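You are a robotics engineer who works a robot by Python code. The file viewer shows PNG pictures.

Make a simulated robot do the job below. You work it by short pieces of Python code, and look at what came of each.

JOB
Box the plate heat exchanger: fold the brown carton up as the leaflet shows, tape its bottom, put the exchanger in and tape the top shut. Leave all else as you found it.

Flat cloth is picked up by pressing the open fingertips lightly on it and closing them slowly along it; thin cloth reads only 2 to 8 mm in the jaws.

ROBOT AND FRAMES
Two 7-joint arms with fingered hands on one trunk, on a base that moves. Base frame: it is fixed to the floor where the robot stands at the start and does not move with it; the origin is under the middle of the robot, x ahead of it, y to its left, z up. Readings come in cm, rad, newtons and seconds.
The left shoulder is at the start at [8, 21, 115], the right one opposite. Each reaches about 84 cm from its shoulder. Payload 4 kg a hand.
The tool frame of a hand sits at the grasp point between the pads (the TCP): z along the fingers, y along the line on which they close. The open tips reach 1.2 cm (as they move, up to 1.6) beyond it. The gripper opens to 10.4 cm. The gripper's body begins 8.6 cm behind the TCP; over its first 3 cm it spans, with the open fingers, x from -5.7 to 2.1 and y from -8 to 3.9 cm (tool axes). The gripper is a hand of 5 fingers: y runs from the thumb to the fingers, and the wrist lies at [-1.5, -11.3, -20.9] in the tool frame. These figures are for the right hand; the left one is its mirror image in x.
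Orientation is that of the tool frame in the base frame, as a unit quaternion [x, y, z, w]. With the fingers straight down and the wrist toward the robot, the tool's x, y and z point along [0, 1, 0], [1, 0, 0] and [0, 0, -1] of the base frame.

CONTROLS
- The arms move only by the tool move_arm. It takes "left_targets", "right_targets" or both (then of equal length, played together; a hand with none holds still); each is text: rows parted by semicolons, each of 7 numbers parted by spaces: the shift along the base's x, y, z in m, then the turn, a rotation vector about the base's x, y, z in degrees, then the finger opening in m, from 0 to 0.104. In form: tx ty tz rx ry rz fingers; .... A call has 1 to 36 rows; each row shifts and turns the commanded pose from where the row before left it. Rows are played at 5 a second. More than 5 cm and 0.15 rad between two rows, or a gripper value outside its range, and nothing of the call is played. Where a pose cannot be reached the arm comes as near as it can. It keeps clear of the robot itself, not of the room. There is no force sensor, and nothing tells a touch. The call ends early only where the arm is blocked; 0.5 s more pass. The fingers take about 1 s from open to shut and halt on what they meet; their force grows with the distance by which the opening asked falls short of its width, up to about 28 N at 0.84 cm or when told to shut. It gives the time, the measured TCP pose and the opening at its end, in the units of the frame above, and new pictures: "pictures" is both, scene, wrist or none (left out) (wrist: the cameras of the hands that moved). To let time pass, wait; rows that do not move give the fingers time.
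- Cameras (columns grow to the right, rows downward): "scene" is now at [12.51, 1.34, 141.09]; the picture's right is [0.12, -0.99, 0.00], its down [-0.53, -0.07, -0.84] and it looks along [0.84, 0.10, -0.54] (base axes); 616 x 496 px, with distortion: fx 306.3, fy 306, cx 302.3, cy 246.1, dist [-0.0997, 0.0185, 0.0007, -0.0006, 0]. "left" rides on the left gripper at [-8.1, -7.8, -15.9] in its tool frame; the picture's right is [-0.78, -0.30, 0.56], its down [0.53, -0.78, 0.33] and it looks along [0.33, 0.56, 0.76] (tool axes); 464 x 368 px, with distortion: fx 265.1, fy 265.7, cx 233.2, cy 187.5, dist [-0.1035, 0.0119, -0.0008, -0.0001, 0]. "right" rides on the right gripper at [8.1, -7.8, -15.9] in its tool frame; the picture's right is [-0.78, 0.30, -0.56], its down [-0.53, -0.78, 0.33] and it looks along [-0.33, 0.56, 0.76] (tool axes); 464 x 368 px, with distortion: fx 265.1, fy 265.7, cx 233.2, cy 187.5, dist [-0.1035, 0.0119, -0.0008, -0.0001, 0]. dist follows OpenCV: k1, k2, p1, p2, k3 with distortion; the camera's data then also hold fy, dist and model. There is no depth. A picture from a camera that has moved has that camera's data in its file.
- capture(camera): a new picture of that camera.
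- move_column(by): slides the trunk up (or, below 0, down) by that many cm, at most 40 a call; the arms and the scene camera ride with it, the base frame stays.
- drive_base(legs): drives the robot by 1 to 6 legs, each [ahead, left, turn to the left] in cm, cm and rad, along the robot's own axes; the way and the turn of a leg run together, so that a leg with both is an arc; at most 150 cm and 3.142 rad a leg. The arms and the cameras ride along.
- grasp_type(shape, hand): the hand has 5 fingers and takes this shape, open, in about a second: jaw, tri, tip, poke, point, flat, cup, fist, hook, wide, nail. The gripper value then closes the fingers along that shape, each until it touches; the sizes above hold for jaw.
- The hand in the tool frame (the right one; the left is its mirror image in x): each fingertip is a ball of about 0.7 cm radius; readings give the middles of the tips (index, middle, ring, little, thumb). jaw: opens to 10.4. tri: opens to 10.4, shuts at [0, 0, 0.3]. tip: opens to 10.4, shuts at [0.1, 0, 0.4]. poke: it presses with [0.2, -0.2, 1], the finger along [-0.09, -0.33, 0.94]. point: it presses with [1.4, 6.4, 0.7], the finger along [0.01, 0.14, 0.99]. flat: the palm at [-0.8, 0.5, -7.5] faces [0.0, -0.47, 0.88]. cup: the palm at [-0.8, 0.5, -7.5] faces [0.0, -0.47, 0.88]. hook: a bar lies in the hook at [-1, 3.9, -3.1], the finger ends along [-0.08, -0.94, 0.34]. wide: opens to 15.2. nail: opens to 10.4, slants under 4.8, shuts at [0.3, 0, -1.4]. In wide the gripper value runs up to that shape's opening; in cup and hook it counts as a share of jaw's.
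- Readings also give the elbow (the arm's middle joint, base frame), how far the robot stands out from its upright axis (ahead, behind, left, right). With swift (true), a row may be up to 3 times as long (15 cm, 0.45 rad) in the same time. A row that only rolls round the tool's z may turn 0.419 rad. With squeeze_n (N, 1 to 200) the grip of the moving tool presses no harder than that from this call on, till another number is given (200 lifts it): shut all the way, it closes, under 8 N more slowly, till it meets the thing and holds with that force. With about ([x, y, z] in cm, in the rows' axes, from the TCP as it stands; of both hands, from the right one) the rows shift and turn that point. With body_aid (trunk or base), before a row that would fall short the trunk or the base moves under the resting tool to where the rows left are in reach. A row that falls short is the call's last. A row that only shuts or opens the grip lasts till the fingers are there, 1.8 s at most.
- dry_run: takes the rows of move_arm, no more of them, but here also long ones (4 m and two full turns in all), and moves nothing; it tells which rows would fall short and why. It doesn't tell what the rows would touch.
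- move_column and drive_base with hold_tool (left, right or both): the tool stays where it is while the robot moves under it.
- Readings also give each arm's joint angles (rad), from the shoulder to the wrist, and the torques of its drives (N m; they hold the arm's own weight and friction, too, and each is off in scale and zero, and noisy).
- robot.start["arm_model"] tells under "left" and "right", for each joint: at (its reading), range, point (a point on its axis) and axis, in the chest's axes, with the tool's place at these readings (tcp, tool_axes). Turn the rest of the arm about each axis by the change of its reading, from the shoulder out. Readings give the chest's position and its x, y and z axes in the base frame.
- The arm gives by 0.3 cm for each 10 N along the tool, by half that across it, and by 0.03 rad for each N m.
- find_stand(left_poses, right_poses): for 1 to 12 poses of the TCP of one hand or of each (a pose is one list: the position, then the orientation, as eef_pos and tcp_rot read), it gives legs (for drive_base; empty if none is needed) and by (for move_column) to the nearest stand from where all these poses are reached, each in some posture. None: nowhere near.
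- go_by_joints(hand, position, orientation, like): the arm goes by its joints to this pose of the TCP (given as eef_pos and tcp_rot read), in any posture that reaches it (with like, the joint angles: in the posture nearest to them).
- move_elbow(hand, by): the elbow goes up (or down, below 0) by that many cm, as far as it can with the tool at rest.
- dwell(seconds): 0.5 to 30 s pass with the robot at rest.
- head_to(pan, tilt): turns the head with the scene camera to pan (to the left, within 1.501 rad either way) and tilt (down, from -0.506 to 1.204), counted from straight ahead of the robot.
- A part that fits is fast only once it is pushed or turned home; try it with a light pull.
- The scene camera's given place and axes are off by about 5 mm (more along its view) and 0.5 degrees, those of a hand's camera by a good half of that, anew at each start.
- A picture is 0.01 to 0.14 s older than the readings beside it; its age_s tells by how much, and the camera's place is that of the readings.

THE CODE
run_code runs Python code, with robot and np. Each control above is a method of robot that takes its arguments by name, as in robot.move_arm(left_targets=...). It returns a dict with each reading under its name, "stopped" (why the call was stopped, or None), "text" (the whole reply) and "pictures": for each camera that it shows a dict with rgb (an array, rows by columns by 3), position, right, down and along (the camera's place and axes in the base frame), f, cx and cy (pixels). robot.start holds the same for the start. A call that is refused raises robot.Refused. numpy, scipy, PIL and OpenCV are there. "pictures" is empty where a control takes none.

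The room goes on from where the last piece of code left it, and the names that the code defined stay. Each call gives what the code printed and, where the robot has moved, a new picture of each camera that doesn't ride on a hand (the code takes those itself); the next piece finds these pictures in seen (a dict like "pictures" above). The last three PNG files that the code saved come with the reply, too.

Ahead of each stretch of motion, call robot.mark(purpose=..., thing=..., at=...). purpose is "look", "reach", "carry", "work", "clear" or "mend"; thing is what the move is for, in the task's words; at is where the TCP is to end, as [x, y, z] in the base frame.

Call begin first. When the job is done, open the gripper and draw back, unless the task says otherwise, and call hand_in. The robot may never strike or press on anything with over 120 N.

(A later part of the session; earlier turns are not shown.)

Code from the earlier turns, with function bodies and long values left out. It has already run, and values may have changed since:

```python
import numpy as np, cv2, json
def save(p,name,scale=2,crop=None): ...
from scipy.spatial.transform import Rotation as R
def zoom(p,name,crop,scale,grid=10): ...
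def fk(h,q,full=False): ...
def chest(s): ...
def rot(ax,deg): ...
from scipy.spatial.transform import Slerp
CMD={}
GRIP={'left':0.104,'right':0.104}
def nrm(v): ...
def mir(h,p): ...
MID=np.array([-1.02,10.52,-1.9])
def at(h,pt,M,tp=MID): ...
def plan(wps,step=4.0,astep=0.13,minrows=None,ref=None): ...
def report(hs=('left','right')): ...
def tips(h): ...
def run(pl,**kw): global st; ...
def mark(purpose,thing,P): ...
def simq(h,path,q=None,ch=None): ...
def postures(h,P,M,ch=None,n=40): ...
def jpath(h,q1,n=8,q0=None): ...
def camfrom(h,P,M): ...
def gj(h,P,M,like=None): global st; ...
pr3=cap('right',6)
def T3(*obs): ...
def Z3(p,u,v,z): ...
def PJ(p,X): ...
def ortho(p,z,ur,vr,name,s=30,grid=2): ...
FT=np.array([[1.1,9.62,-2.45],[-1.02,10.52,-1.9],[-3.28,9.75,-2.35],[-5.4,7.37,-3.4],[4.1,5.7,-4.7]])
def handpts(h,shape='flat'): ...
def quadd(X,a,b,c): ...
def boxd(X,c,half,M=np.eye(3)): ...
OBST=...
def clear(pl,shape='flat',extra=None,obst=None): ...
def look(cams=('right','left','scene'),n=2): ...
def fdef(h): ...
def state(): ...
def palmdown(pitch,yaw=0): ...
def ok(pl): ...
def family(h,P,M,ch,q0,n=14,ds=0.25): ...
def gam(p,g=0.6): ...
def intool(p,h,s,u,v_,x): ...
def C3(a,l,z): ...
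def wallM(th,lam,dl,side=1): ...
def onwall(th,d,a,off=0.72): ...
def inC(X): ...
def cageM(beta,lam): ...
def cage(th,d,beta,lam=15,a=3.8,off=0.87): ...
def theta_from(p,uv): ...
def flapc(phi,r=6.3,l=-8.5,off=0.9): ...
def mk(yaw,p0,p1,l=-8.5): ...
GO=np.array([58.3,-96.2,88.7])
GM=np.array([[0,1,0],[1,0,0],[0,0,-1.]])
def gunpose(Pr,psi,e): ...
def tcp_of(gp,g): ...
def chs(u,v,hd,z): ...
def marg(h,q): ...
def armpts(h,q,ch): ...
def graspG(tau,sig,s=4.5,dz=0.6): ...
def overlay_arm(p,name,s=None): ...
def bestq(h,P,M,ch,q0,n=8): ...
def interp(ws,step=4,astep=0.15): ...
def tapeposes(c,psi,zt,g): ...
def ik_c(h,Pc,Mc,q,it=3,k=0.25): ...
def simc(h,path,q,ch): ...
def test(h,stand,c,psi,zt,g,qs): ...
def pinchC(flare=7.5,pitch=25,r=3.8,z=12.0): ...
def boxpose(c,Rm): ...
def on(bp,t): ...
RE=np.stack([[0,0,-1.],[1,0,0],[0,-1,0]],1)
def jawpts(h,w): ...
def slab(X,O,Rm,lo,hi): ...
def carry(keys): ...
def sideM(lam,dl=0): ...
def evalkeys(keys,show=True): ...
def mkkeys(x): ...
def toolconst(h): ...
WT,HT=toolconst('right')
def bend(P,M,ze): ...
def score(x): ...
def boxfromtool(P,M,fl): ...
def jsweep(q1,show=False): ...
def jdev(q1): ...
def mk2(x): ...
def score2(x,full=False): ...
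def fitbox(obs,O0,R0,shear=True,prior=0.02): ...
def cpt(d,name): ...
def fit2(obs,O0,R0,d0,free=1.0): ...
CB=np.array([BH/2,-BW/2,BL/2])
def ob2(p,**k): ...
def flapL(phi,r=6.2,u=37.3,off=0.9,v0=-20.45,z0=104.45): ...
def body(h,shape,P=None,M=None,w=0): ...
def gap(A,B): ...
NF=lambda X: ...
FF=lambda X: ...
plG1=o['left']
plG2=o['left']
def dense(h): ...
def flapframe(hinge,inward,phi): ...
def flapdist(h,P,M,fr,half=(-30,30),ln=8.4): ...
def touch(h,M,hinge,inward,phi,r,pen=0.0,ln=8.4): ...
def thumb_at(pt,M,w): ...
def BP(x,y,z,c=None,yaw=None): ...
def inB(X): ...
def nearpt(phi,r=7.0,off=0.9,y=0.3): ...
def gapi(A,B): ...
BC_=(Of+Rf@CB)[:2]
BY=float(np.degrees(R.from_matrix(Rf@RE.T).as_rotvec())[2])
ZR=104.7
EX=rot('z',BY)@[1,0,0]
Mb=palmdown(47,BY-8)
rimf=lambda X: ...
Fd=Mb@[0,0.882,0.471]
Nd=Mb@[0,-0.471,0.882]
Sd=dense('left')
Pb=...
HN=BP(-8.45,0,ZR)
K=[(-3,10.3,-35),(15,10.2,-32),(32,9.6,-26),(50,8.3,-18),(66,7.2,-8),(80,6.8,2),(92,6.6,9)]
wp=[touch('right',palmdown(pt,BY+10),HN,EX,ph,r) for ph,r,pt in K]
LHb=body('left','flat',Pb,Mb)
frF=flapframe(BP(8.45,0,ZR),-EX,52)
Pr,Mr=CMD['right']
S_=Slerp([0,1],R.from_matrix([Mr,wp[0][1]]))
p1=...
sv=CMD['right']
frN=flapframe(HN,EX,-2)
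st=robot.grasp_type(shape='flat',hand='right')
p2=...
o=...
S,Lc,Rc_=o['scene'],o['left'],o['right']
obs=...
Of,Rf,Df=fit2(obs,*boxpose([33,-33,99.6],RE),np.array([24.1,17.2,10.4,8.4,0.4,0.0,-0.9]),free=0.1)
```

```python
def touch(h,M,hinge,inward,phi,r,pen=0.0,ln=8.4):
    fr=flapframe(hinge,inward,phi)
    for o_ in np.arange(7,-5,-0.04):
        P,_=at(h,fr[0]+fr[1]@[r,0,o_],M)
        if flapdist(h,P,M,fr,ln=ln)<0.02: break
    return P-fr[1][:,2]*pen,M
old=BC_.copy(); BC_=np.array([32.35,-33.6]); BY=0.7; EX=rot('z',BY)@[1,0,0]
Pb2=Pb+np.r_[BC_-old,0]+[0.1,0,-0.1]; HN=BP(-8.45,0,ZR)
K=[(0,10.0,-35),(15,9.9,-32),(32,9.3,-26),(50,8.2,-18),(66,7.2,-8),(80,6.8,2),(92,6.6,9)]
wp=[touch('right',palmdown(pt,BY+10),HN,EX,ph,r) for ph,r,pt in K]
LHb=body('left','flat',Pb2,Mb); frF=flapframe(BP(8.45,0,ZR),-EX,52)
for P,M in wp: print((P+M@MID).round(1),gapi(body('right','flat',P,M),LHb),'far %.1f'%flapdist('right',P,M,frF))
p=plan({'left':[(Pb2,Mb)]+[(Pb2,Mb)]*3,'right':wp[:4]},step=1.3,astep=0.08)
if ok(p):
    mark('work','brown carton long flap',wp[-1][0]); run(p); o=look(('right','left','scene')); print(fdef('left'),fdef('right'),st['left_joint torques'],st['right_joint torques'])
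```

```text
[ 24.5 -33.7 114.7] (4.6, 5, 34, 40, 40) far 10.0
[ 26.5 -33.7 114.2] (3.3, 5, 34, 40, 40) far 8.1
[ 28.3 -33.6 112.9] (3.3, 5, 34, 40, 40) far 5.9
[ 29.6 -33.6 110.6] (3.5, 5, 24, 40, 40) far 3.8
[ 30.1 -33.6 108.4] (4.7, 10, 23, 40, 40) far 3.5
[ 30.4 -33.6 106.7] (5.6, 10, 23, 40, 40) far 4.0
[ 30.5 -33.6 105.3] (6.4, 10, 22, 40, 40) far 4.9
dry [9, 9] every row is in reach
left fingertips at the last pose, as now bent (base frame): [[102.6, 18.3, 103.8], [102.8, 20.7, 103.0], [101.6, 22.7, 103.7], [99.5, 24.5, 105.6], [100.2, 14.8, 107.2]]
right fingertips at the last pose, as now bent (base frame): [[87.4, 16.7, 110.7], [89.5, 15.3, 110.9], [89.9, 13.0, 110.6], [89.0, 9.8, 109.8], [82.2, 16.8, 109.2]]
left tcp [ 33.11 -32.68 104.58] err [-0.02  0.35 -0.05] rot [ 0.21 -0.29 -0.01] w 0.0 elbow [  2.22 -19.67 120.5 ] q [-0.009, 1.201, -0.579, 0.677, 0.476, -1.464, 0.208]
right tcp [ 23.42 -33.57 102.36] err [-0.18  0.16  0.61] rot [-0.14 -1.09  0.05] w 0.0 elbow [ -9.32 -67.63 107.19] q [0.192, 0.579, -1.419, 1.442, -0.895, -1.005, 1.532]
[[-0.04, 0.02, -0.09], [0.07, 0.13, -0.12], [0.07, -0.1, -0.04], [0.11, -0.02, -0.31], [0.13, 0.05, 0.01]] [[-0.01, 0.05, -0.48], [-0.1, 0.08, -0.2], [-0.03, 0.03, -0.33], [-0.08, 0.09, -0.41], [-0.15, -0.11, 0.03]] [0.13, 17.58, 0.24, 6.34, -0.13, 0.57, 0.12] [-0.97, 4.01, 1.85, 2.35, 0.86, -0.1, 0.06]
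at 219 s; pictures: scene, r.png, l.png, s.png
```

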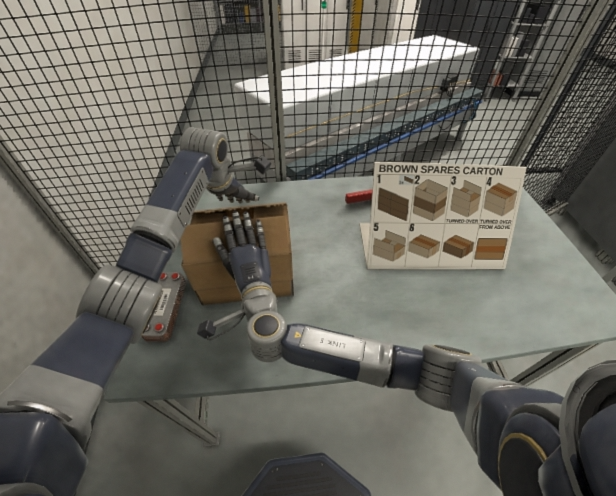

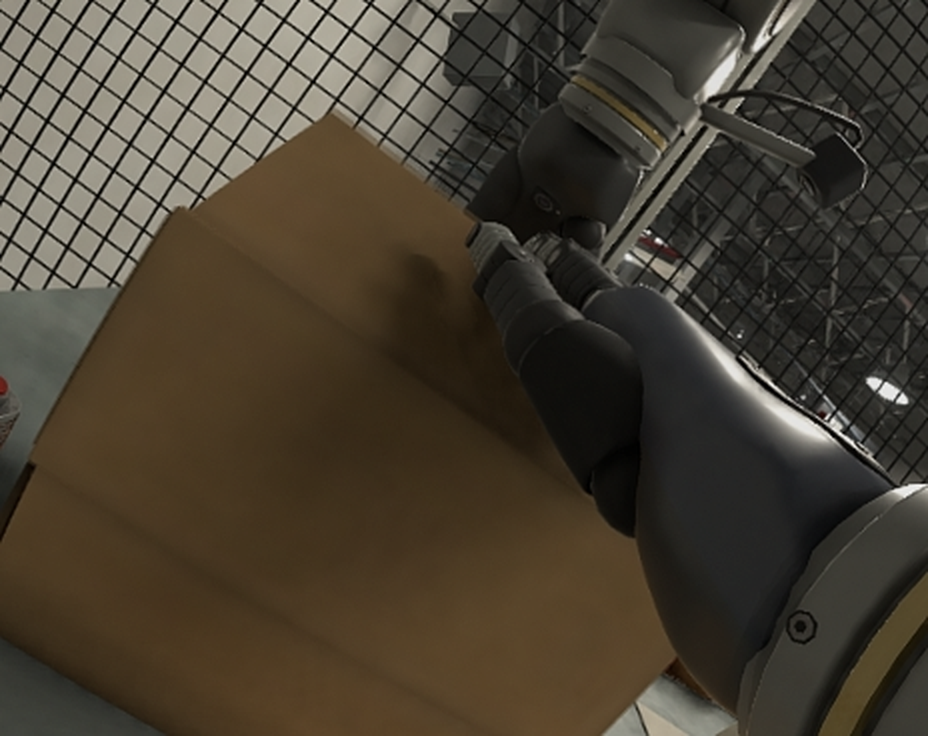

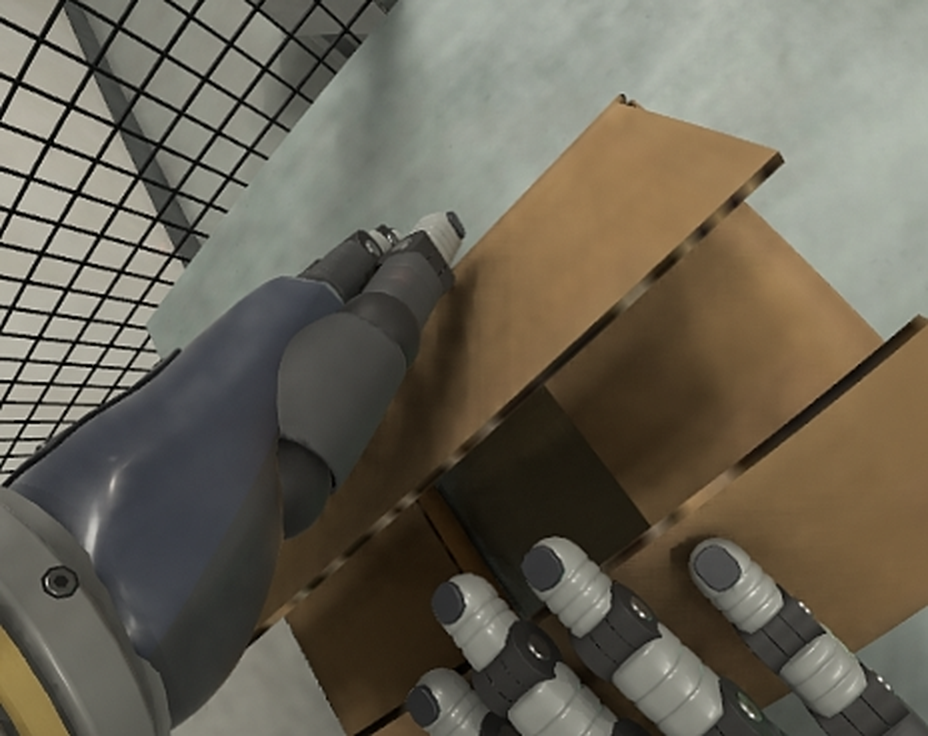

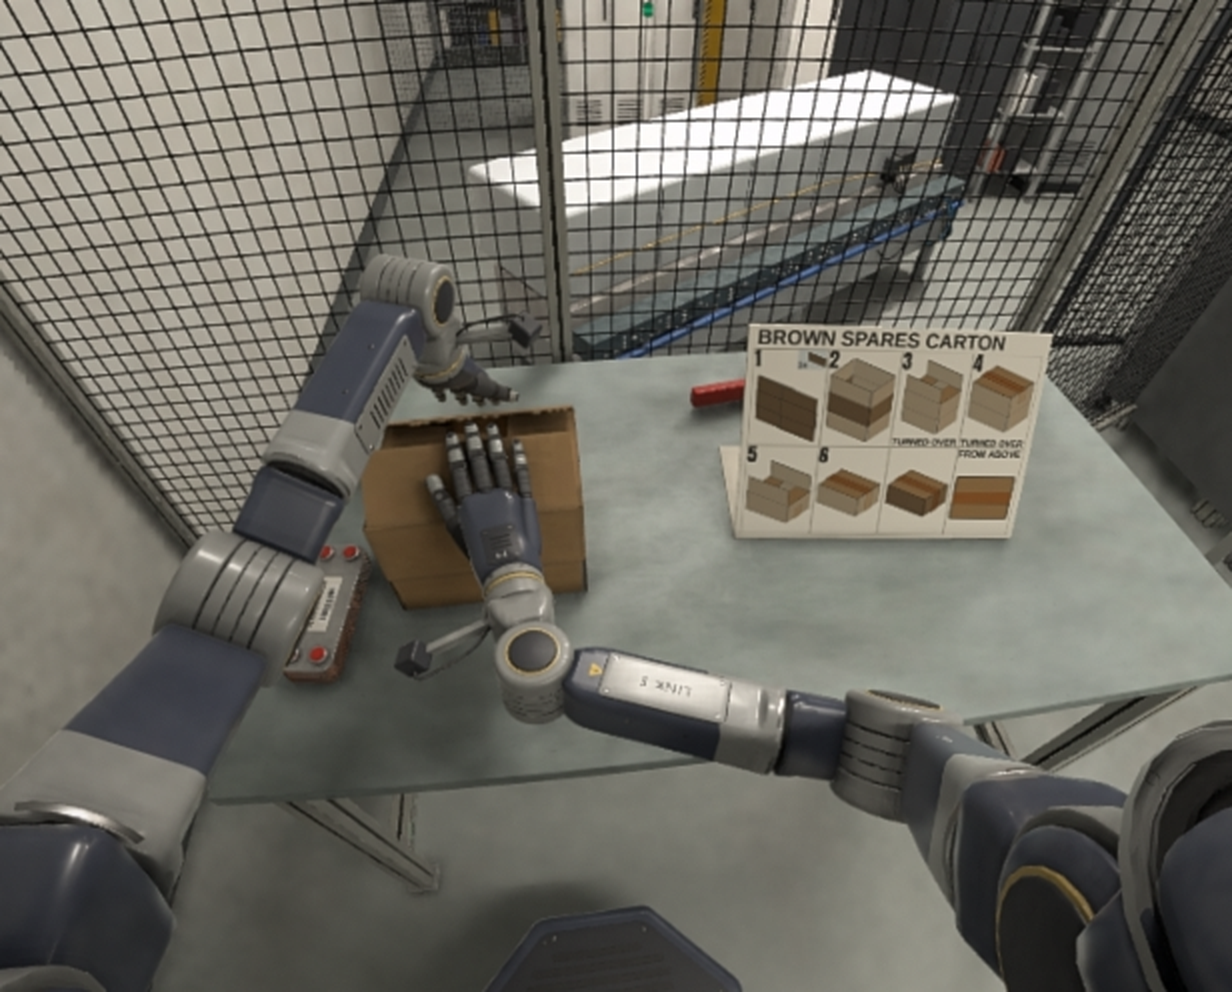

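```python
K=[(58,8.6,-13),(70,8.5,-5),(82,8.4,3),(93,8.3,8)]
wp2=[touch('right',palmdown(pt,BY+10),HN,EX,ph,r) for ph,r,pt in K]
wp2[-1]=(wp2[-1][0]+[0,0,-0.5],wp2[-1][1])
for P,M in wp2: print((P+M@MID).round(1),gapi(body('right','flat',P,M),LHb),'far %.1f'%flapdist('right',P,M,frF))
p=plan({'right':wp2},step=1.3,astep=0.08)
if ok(p):
    run(p); o=look(('right','left','scene')); print(fdef('right'),tips('right').round(2),st['right_joint torques'])
```

```text
[ 30.7 -33.6 110. ] (3.3, 5, 24, 40, 40) far 2.6
[ 31.6 -33.6 108.4] (3.6, 10, 23, 40, 40) far 2.1
[ 32.1 -33.6 106.7] (4.4, 10, 22, 40, 40) far 2.9
[ 32.2 -33.6 104.6] (5.7, 10, 22, 40, 40) far 4.4
dry [8] every row is in reach
right fingertips at the last pose, as now bent (base frame): [[89.9, 17.6, 104.9], [91.9, 16.2, 104.4], [92.3, 13.9, 104.9], [91.3, 10.7, 105.2], [84.5, 17.6, 105.7]]
right tcp [ 22.85 -34.19  99.65] err [-0.13  0.12  0.41] rot [ 0.33 -0.83  0.3 ] w 9.59 elbow [ -5.93 -66.42 109.85] q [0.112, 0.716, -1.241, 1.466, -0.19, -1.14, 1.098]
[[0.01, -0.03, -0.16], [-0.04, 0.09, 0.03], [-0.05, -0.11, -0.06], [-0.09, 0.15, -0.32], [-0.15, -0.11, 0.03]] [[ 30.59 -31.57 105.54]
 [ 32.1  -33.48 105.14]
 [ 31.49 -35.92 105.4 ]
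 [ 29.64 -38.48 105.74]
 [ 25.56 -29.66 106.08]] [-1.11, 8.54, 3.05, 4.02, -0.2, 0.2, -0.01]
at 222 s; pictures: scene, r.png, l.png, s.png
```

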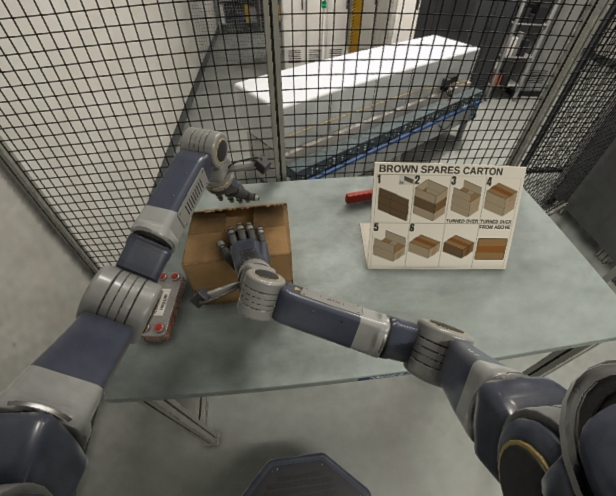

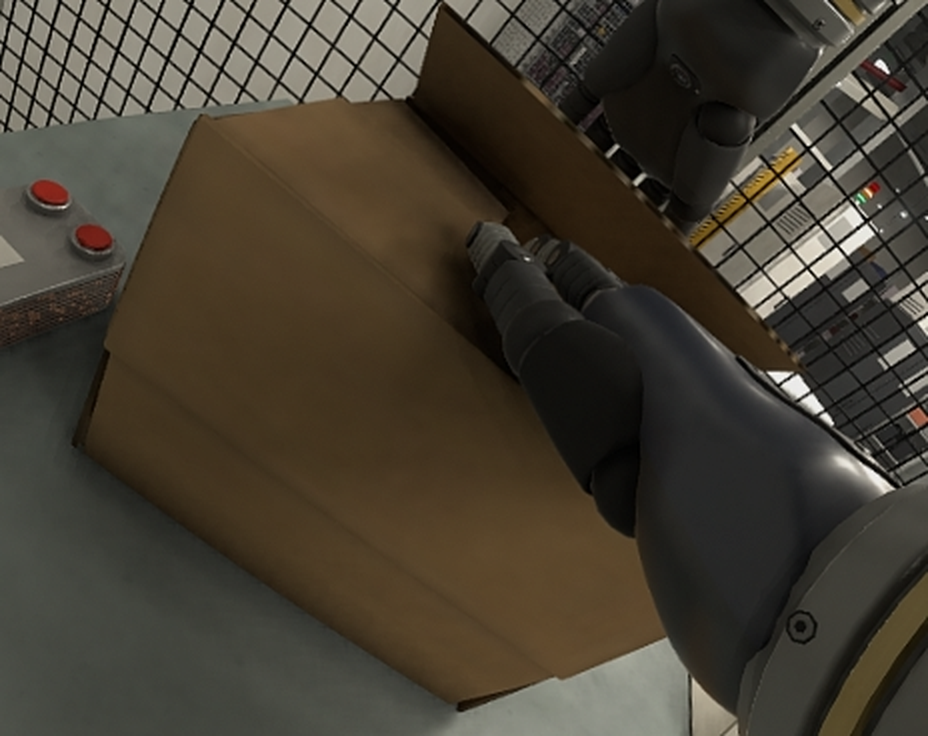

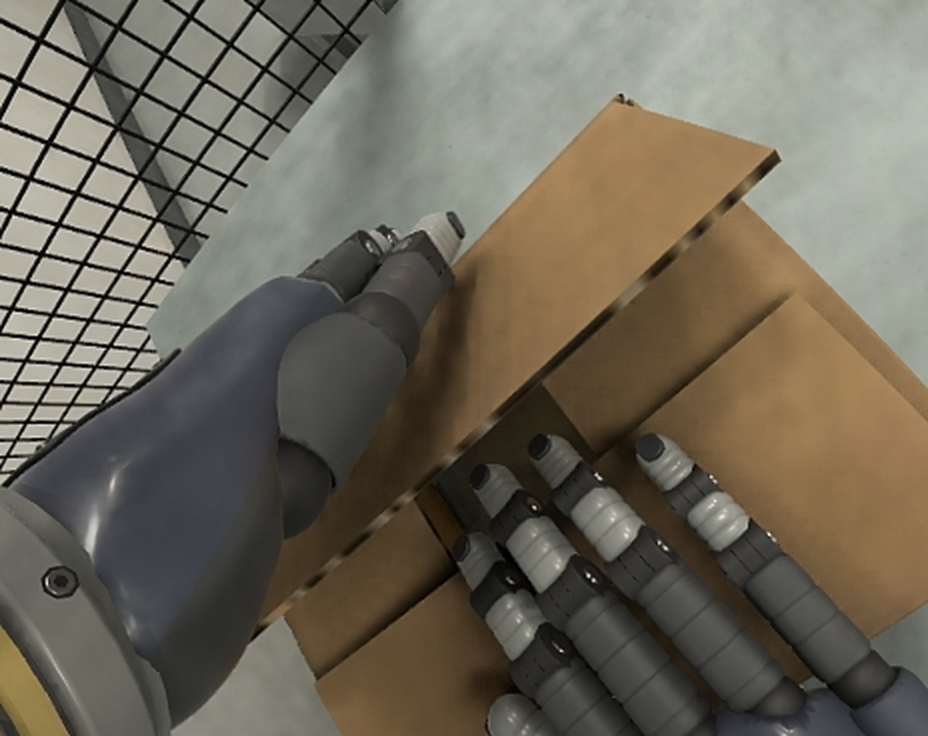

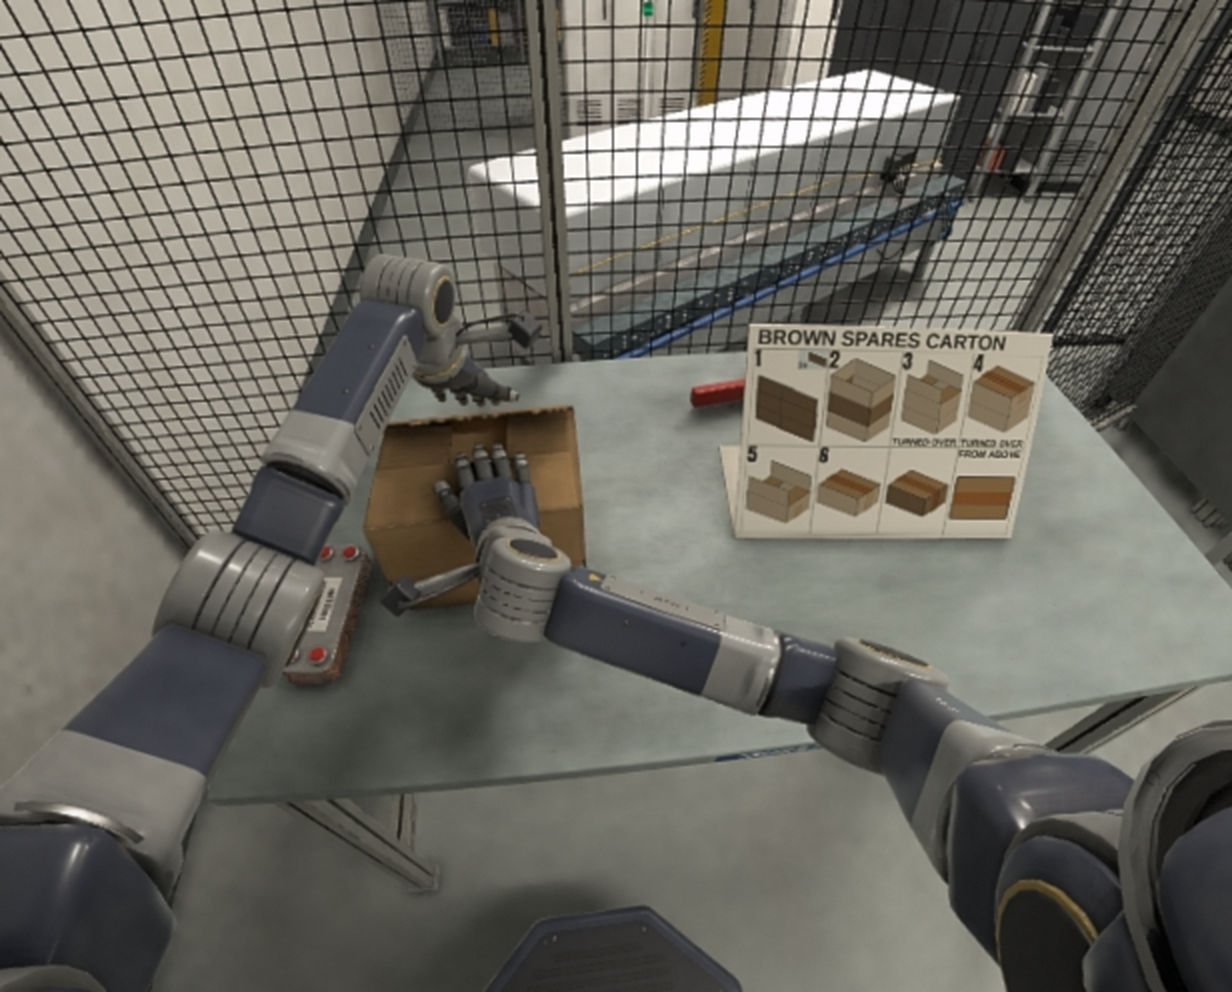

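```python
zoom(plG1,'g1.png',(365,165,455,260),10,10); zoom(plG2,'g2.png',(325,150,405,230),11,10); zoom(plG2,'g3.png',(245,185,415,340),6,10)
for nm,X in dict(butt=[58.3,-67.5,90.2],front=[60,-80,90.2],roll=[63.1,-85.3,91.3],roller=[58.3,-96.2,91.3],LTL=[43.7,-69.4,112.4],LBL=[29.8,-67.6,86],LTR=[38.1,-111.5,112.4]).items(): print(nm,PJ(plG1,X)[0].round(1),PJ(plG2,X)[0].round(1))
```

```text
butt [388.8 179.3] [344.1 165.7]
front [409.3 205.9] [364.2 187.3]
roll [427.1 211.2] [379.9 190.8]
roller [421.8 244.4] [379.  220.1]
LTL [424.6 310.5] [377.7 269. ]
LBL [281.6 255.6] [259.  239.4]
LTR [435.9 371.8] [400.4 328.2]
at 222 s; pictures: g1.png, g2.png, g3.png
```

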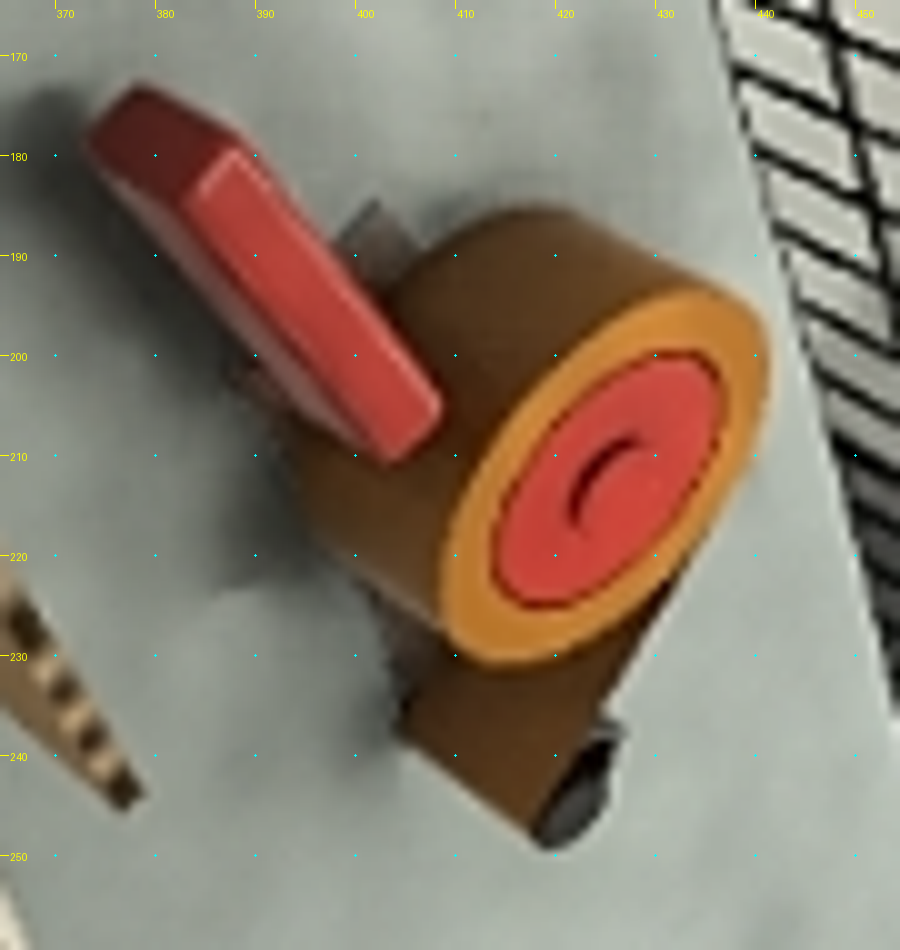

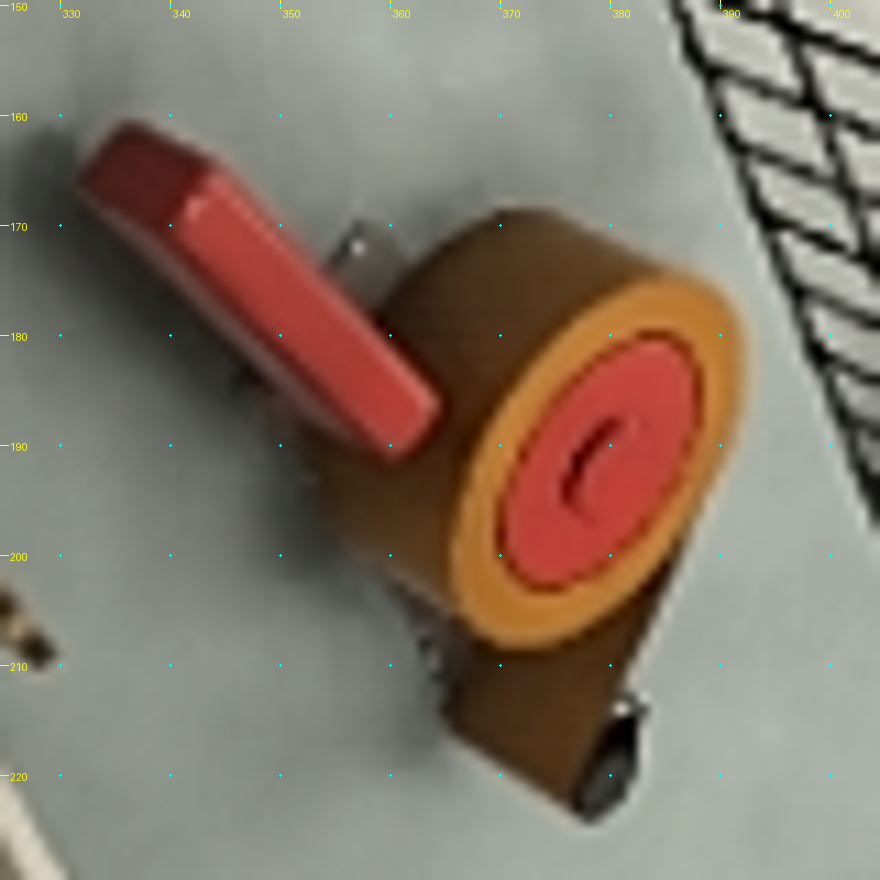

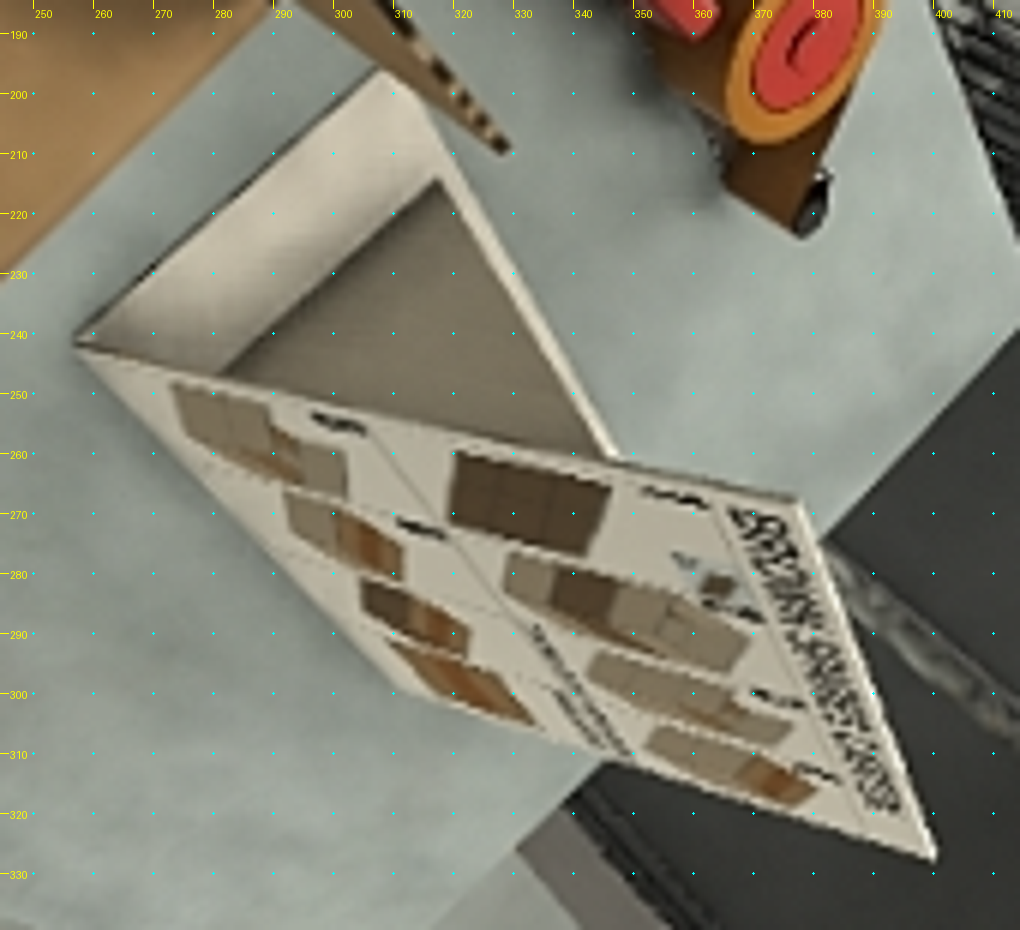

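```python
hb=T3((plG1,385.8,182.3),(plG2,343.0,167.3),(pr3,175,97.5)); hf=T3((plG1,405.5,207.5),(plG2,361.8,188.5),(pr3,216.5,80.5)); rc=T3((plG1,425,212),(plG2,379,191.5),(pr3,228,61.5)); rl=T3((plG1,421.5,244.5),(plG2,379.5,220),(pr3,267,72))
print(hb,hf,rc,rl,sep='\n')
for nm,uv,z in (('butt',(385.8,182.3),90.0),('front',(405.5,207.5),90.0),('roll',(425,212),91.0),('roller',(421.5,244.5),91.0)): print(nm,Z3(plG1,*uv,z))
def boxobs(X): return np.minimum(slab(X,BP(0,0,0),rot('z',BY),[-8.7,-12.1,86],[8.7,12.1,105]),slab(X,BP(0,0,0),rot('z',BY),[-4.5,-12.1,86],[4.5,12.1,110.3]))
RAD=np.r_[6,5.5,5,5,6,6,4.5,4,4,4,4,4.5]
for tau,sig in ((35,0),(45,0),(35,8)):
  P,M=tcp_of((GO,GM),graspG(tau,sig,3.0,-0.5))
  for stand in ((-17,-50,-35,125),(-17,-54,-35,125),(-17,-54,-45,125),(-17,-54,-45,131),(-17,-58,-35,131),(-17,-58,-45,131)):
    ch=chs(*stand); sh=ch[0]+ch[1]@[7.7,21.2,0]; dist=np.linalg.norm(P+M@[1.5,-11.3,-20.9]-sh)
    F=bestq('left',P,M,ch,np.array([0.2,1.1,0.3,0.7,0,-1,0.0]),6)
    s=[(round(float((OBST['leaflet'](armpts('left',q,ch))-RAD).min()),1),round(float((boxobs(armpts('left',q,ch))-RAD).min()),1),int(e[2])) for q,e in F[::3]]
    print(tau,sig,stand,'sh',sh.round(0),'dist %.1f'%dist,s, F[len(F)//2][0].round(2) if F else None)
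```

```text
(array([ 57.19, -66.28,  91.28]), [0.27, 0.18, 0.08])
(array([ 58.76, -78.25,  91.05]), [0.2, 0.05, 0.15])
(array([ 62.28, -83.98,  91.93]), [0.15, 0.12, 0.06])
(array([ 58.4 , -96.4 ,  91.23]), [0.13, 0.09, 0.06])
butt [ 57.5 -67.8  90. ]
front [ 59.08 -79.72  90.  ]
roll [ 62.7  -85.43  91.  ]
roller [ 58.37 -96.74  91.  ]
35 0 (-17, -50, -35, 125) sh [  1. -37. 125.] dist 56.8 [(0.7, 11.3, 114), (1.2, 7.1, 109), (2.0, 2.1, 106), (2.3, -3.0, 106), (2.3, -3.3, 108)] [-0.05  0.96  0.39  0.54 -0.25 -0.62  0.78]
35 0 (-17, -54, -35, 125) sh [  1. -41. 125.] dist 54.9 [(-0.0, 14.7, 113), (0.6, 10.2, 107), (1.5, 4.7, 104), (2.3, -1.3, 103), (2.3, -4.7, 106)] [-0.03  0.87  0.41  0.71 -0.14 -0.7   0.64]
35 0 (-17, -54, -45, 125) sh [  3. -44. 125.] dist 51.8 [(-0.7, 16.1, 112), (0.1, 12.7, 105), (1.2, 7.0, 102), (2.3, 0.5, 101), (2.3, -6.0, 103)] [ 0.12  0.75  0.47  0.93 -0.08 -0.79  0.55]
35 0 (-17, -54, -45, 131) sh [  3. -44. 131.] dist 54.4 [(-0.4, 16.0, 116), (0.2, 12.7, 111), (1.2, 6.7, 107), (2.1, 1.0, 107), (2.3, -2.0, 108)] [ 0.15  0.74  0.48  0.74 -0.05 -0.6   0.5 ]
35 0 (-17, -58, -35, 131) sh [  1. -45. 131.] dist 55.7 [(-0.3, 15.7, 117), (0.3, 12.7, 111), (1.1, 7.2, 108), (2.0, 2.0, 108), (2.3, -0.6, 110)] [ 0.04  0.8   0.44  0.64 -0.02 -0.57  0.47]
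35 0 (-17, -58, -45, 131) sh [  3. -48. 131.] dist 53.0 [(-1.0, 16.1, 116), (-0.3, 15.3, 109), (0.7, 9.2, 106), (1.7, 3.3, 105), (2.3, -1.9, 107)] [ 0.19  0.68  0.5   0.85  0.05 -0.66  0.38]
45 0 (-17, -50, -35, 125) sh [  1. -37. 125.] dist 56.2 [(2.9, 10.6, 113), (3.4, 6.8, 108), (4.2, 2.1, 104), (4.5, -2.8, 104), (4.5, -4.8, 106)] [-0.05  0.89  0.47  0.59  0.01 -0.51  0.58]
45 0 (-17, -54, -35, 125) sh [  1. -41. 125.] dist 54.5 [(2.2, 13.3, 112), (2.8, 9.8, 106), (3.8, 4.6, 103), (4.5, -0.9, 102), (4.5, -5.1, 104)] [-0.02  0.81  0.49  0.74  0.11 -0.6   0.46]
45 0 (-17, -54, -45, 125) sh [  3. -44. 125.] dist 51.6 [(1.5, 13.5, 112), (2.3, 12.3, 104), (3.4, 6.9, 101), (4.5, 0.9, 100), (4.5, -4.2, 101)] [ 0.12  0.7   0.54  0.94  0.17 -0.7   0.4 ]
45 0 (-17, -54, -45, 131) sh [  3. -44. 131.] dist 54.4 [(1.9, 13.5, 115), (2.5, 11.7, 110), (3.5, 6.2, 106), (4.4, 0.9, 106), (4.5, -2.8, 107)] [ 0.17  0.69  0.54  0.74  0.29 -0.52  0.26]
45 0 (-17, -58, -35, 131) sh [  1. -45. 131.] dist 55.8 [(2.1, 13.5, 116), (2.6, 11.7, 111), (3.4, 6.5, 108), (4.3, 1.6, 107), (4.5, -1.4, 108)] [ 0.07  0.76  0.5   0.63  0.33 -0.5   0.2 ]
45 0 (-17, -58, -45, 131) sh [  3. -48. 131.] dist 53.2 [(1.3, 13.5, 115), (2.0, 13.5, 109), (3.0, 8.7, 106), (4.0, 3.3, 105), (4.5, -1.7, 106)] [ 0.21  0.64  0.56  0.83  0.37 -0.6   0.15]
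35 8 (-17, -50, -35, 125) sh [  1. -37. 125.] dist 58.1 [(1.8, 8.8, 115), (2.2, 6.3, 111), (2.8, 2.0, 109), (3.5, -1.3, 108), (3.8, -4.2, 110)] [ 0.01  1.07  0.39  0.39 -0.19 -0.7   0.76]
35 8 (-17, -54, -35, 125) sh [  1. -41. 125.] dist 56.3 [(1.0, 13.2, 115), (1.6, 9.3, 109), (2.4, 4.0, 106), (3.3, -1.3, 106), (3.8, -3.7, 108)] [ 0.02  0.97  0.42  0.59 -0.11 -0.8   0.64]
35 8 (-17, -54, -45, 125) sh [  3. -44. 125.] dist 53.2 [(0.2, 16.3, 114), (0.8, 12.3, 107), (2.1, 6.6, 103), (3.1, 0.2, 102), (3.8, -5.4, 104)] [ 0.17  0.84  0.48  0.83 -0.07 -0.91  0.56]
35 8 (-17, -54, -45, 131) sh [  3. -44. 131.] dist 55.5 [(0.6, 15.6, 118), (1.1, 12.5, 112), (2.0, 6.7, 109), (2.9, 1.4, 108), (3.8, -2.6, 110)] [ 0.2   0.82  0.49  0.65 -0.04 -0.72  0.52]
35 8 (-17, -58, -35, 131) sh [  1. -45. 131.] dist 56.9 [(0.8, 15.0, 118), (1.2, 12.0, 113), (2.0, 7.2, 110), (2.8, 2.8, 110), (3.5, -1.1, 112)] [ 0.09  0.89  0.45  0.52 -0.02 -0.68  0.49]
35 8 (-17, -58, -45, 131) sh [  3. -48. 131.] dist 54.2 [(-0.1, 16.6, 117), (0.6, 15.0, 111), (1.6, 8.9, 108), (2.6, 3.0, 107), (3.5, -0.9, 109)] [ 0.24  0.76  0.5   0.76  0.04 -0.79  0.41]
at 222 s; pictures: none, as the robot has not moved
```

```python
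print('fence post',Z3(o['scene'],122,306,0),Z3(o['scene'],100,345,0),Z3(o['scene'],60,420,0))
GO=np.array([58.3,-96.4,88.8]); HB=np.array([57.6,-67.3,88.8]); HF_=np.array([59.2,-79.9,88.8]); hd_=nrm(HB-HF_); print(np.degrees(np.arctan2(-hd_[0],hd_[1])))
def handM(yaw,sig,tau): return rot('z',yaw)@GM@rot('u',sig)@rot('v',-tau)
GY=7.2
Pbutt=HB-hd_*3.2+[0,0,0.2]; Mbutt=handM(GY,14,18); print(Pbutt,Pbutt+Mbutt@[1.5,-11.3,-20.9])
FS=(-16.5,-55,-50); chN=chest(st); hdN=np.degrees(np.arctan2(chN[1][1,0],chN[1][0,0])); chF=chs(*FS,chN[0][2]); print(chN[0],hdN)
def toN(P,M): A=rot('z',hdN-FS[2]); return chN[0]+A@(P-chF[0]),A@M
Ppre=Pbutt+[-2,7,15]; PN,MN=toN(Ppre,Mbutt); print(PN)
Pl,Ml=CMD['left']; Pr,Mr=CMD['right']
wl=[(Pl+[0.3,0.5,5],Ml),(Pl+[-2,12,9],rot('z',15)@Ml),(PN,MN)]
wr=[(Pr+[-3.5,0,6],rot('v',-8)@Mr),(Pr+[-11,-3,9],rot('z',5)@Mr),(Pr+[-17,-9,9],rot('z',12)@Mr)]
pq=plan({'left':wl,'right':wr},step=[2.5,3.5,4.5])
sl=simq('left',pq['left']); sr=simq('right',pq['right']); print(sl[-1][0].round(2),sl[-1][2].round(0),sr[-1][0].round(2),sr[-1][2].round(0))
print('box clr',[round(float((boxobs(body('left','flat',P,M)[:,:3])-body('left','flat',P,M)[:,3]).min()),1) for P,M,_ in pq['left']])
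for t in np.linspace(0,1,6):
    c=chs(*(np.r_[chN[0][:2],hdN]*(1-t)+np.array(FS)*t),chN[0][2]); out=[]
    for h,s_ in (('left',sl),('right',sr)):
        P,M=fk(h,s_[-1][0]); B=body(h,'flat',c[0]+c[1]@P,c[1]@M); A=np.r_[np.c_[armpts(h,s_[-1][0],c),RAD],B]
        out.append((h,(c[0]+c[1]@P).round(0),round(float((OBST['leaflet'](A[:,:3])-A[:,3]).min()),1),round(float((boxobs(A[:,:3])-A[:,3]).min()),1)))
    print(out)
q=sl[-1][0]; prev=(Ppre,Mbutt)
for w in ((Pbutt,Mbutt),(Pbutt+[-3.5,15,0],Mbutt)):
    s=simq('left',interp([prev,w]),q,chF); q=s[-1][0]; prev=w; A=armpts('left',q,chF)
    print(q.round(2),s[-1][1].round(2),s[-1][2].round(0),'leaf %.1f box %.1f'%((OBST['leaflet'](A)-RAD).min(),(boxobs(A)-RAD).min()))
ok(pq)
```

```text
fence post [80.59 55.14  0.  ] [56.2  61.69  0.  ] [18.05 71.31  0.  ]
7.236922025968005
[ 58.   -70.47  89.  ] [ 50.8  -63.44 110.57]
[-32.66 -41.77 132.73] 0.4332608663604921
[ 20.06   8.72 104.  ]
[ 0.85  0.79 -0.29  1.28  0.28 -1.55  0.61] [-12.  -5. 110.] [ 0.85  0.51 -1.73  2.31 -0.1  -1.4   0.71] [-16. -75. 107.]
box clr [0.2, 0.9, 1.9, 2.6, 3.5, 4.2, 4.4, 4.3, 5.5, 7.2, 10.1, 13.6, 17.2, 20.3, 22.5, 24.7, 27.5]
[('left', array([ 20.,   9., 104.]), 73.2, 27.5), ('right', array([  6., -43., 108.]), 35.0, 11.7)]
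[('left', array([ 31.,  -4., 104.]), 61.0, 16.2), ('right', array([  8., -53., 108.]), 27.6, 11.5)]
[('left', array([ 41., -18., 104.]), 46.4, 5.2), ('right', array([ 10., -62., 108.]), 22.8, 17.4)]
[('left', array([ 48., -33., 104.]), 32.3, 4.0), ('right', array([ 10., -71., 108.]), 21.5, 24.5)]
[('left', array([ 53., -48., 104.]), 19.6, 0.6), ('right', array([  9., -79., 108.]), 21.7, 32.4)]
[('left', array([ 56., -64., 104.]), 11.2, -2.1), ('right', array([  7., -86., 108.]), 22.9, 37.2)]
[ 0.68  0.76 -0.33  0.79  0.23 -1.04  0.69] 0.0 [ 24. -51. 110.] leaf 4.7 box 0.5
[ 1.02  0.53 -0.28  1.15  0.3  -1.2   0.35] 0.0 [ 18. -45. 106.] leaf 16.8 box -3.5
dry [17, 17] every row is in reach
left fingertips at the last pose, as now bent (base frame): [[67.8, 61.4, 104.3], [66.0, 62.4, 102.8], [63.6, 61.9, 102.8], [60.8, 60.4, 103.8], [69.1, 57.9, 108.1]]
right fingertips at the last pose, as now bent (base frame): [[76.1, 4.3, 114.0], [78.4, 3.5, 113.8], [79.2, 1.2, 114.0], [79.0, -2.1, 114.4], [70.8, 3.2, 114.7]]
at 222 s; pictures: scene
```

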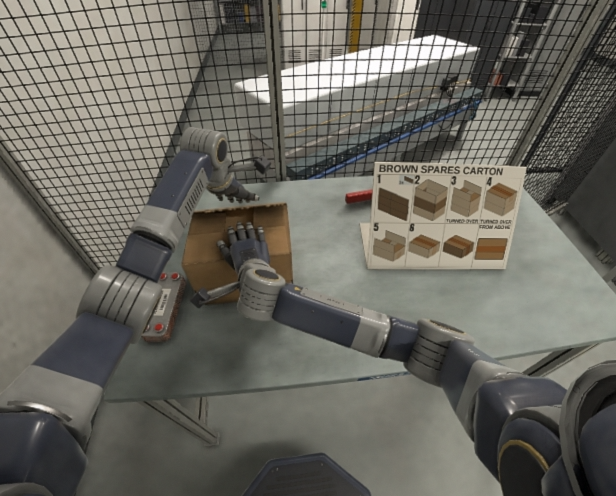

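```python
import inspect
report()
r_=look()
print(type(r_))
print(OBST if not callable(OBST) else 'f')
print(RAD, WT)
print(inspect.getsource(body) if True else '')
```

```text
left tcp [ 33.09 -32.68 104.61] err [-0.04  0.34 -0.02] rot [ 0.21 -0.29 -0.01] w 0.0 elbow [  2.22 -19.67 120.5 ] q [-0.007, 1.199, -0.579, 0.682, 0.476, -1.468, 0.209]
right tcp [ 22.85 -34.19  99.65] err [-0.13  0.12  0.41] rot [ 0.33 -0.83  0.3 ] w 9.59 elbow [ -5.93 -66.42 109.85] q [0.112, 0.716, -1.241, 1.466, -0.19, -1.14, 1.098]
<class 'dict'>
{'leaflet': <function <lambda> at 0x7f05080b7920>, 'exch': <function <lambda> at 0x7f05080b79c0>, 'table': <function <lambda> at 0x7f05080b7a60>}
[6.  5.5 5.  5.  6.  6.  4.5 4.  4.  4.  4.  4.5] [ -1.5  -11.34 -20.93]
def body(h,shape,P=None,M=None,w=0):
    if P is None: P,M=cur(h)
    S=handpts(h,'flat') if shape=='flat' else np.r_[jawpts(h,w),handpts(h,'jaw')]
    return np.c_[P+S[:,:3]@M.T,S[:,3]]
at 222 s; pictures: r.png, l.png, s.png
```

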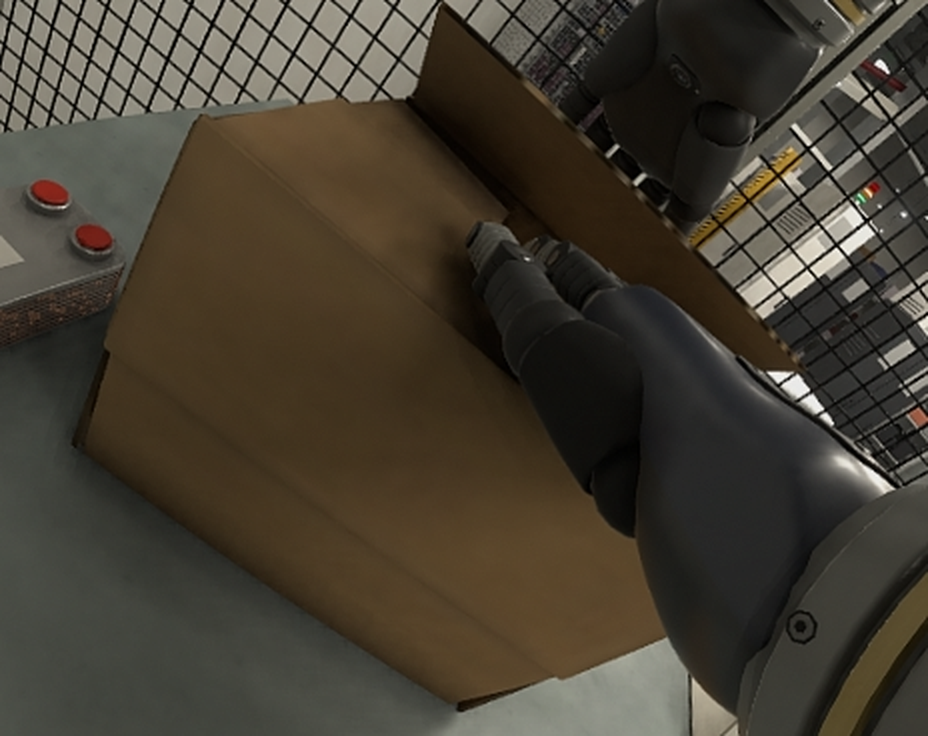

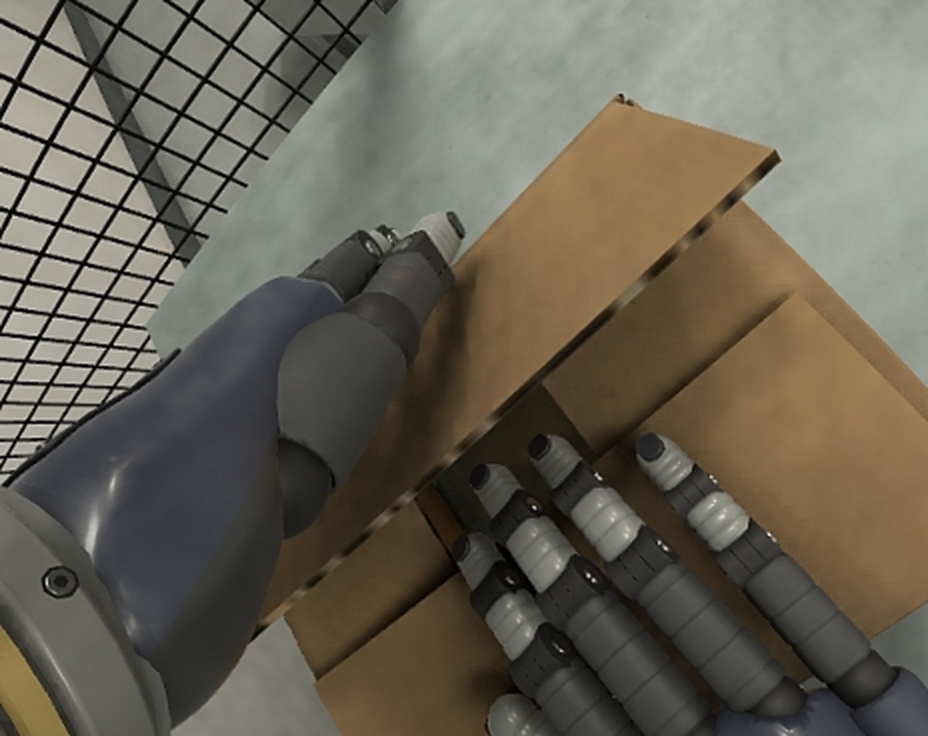

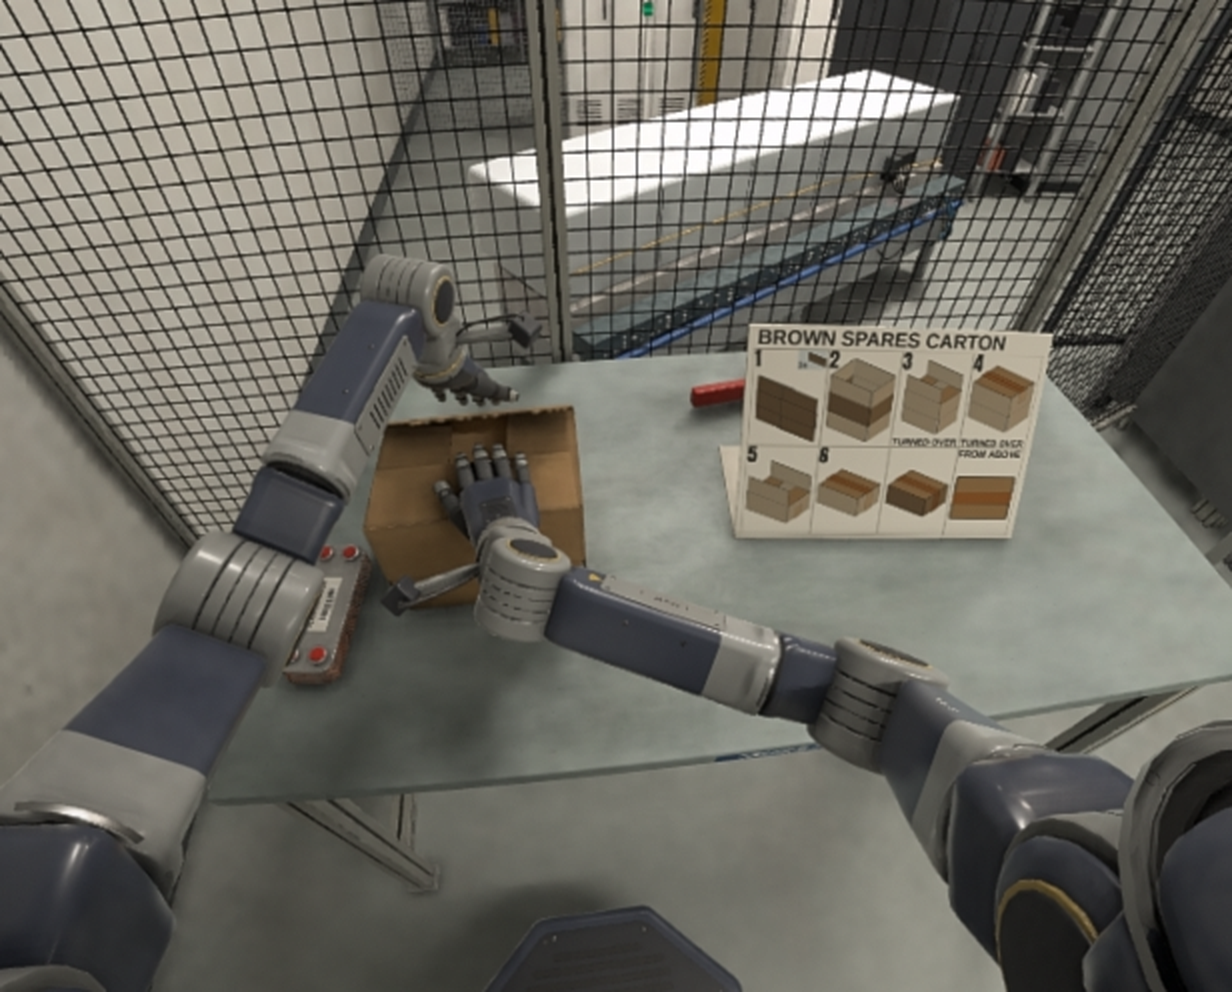

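```python
print(FT, Pbutt,Mbutt,Ppre,PN,MN)
save(plG1,'g1.png',2); save(plG2,'g2.png',2); save(pr3,'g3.png',2)
```

```text
[[ 1.1   9.62 -2.45]
 [-1.02 10.52 -1.9 ]
 [-3.28  9.75 -2.35]
 [-5.4   7.37 -3.4 ]
 [ 4.1   5.7  -4.7 ]] [ 58.   -70.47  89.  ] [[-0.19  0.96 -0.19]
 [ 0.93  0.12 -0.34]
 [-0.3  -0.24 -0.92]] [ 56.   -63.47 104.  ] [ 20.06   8.72 104.  ] [[-0.84  0.52  0.14]
 [ 0.45  0.82 -0.36]
 [-0.3  -0.24 -0.92]]
at 222 s; pictures: g1.png, g2.png, g3.png
```

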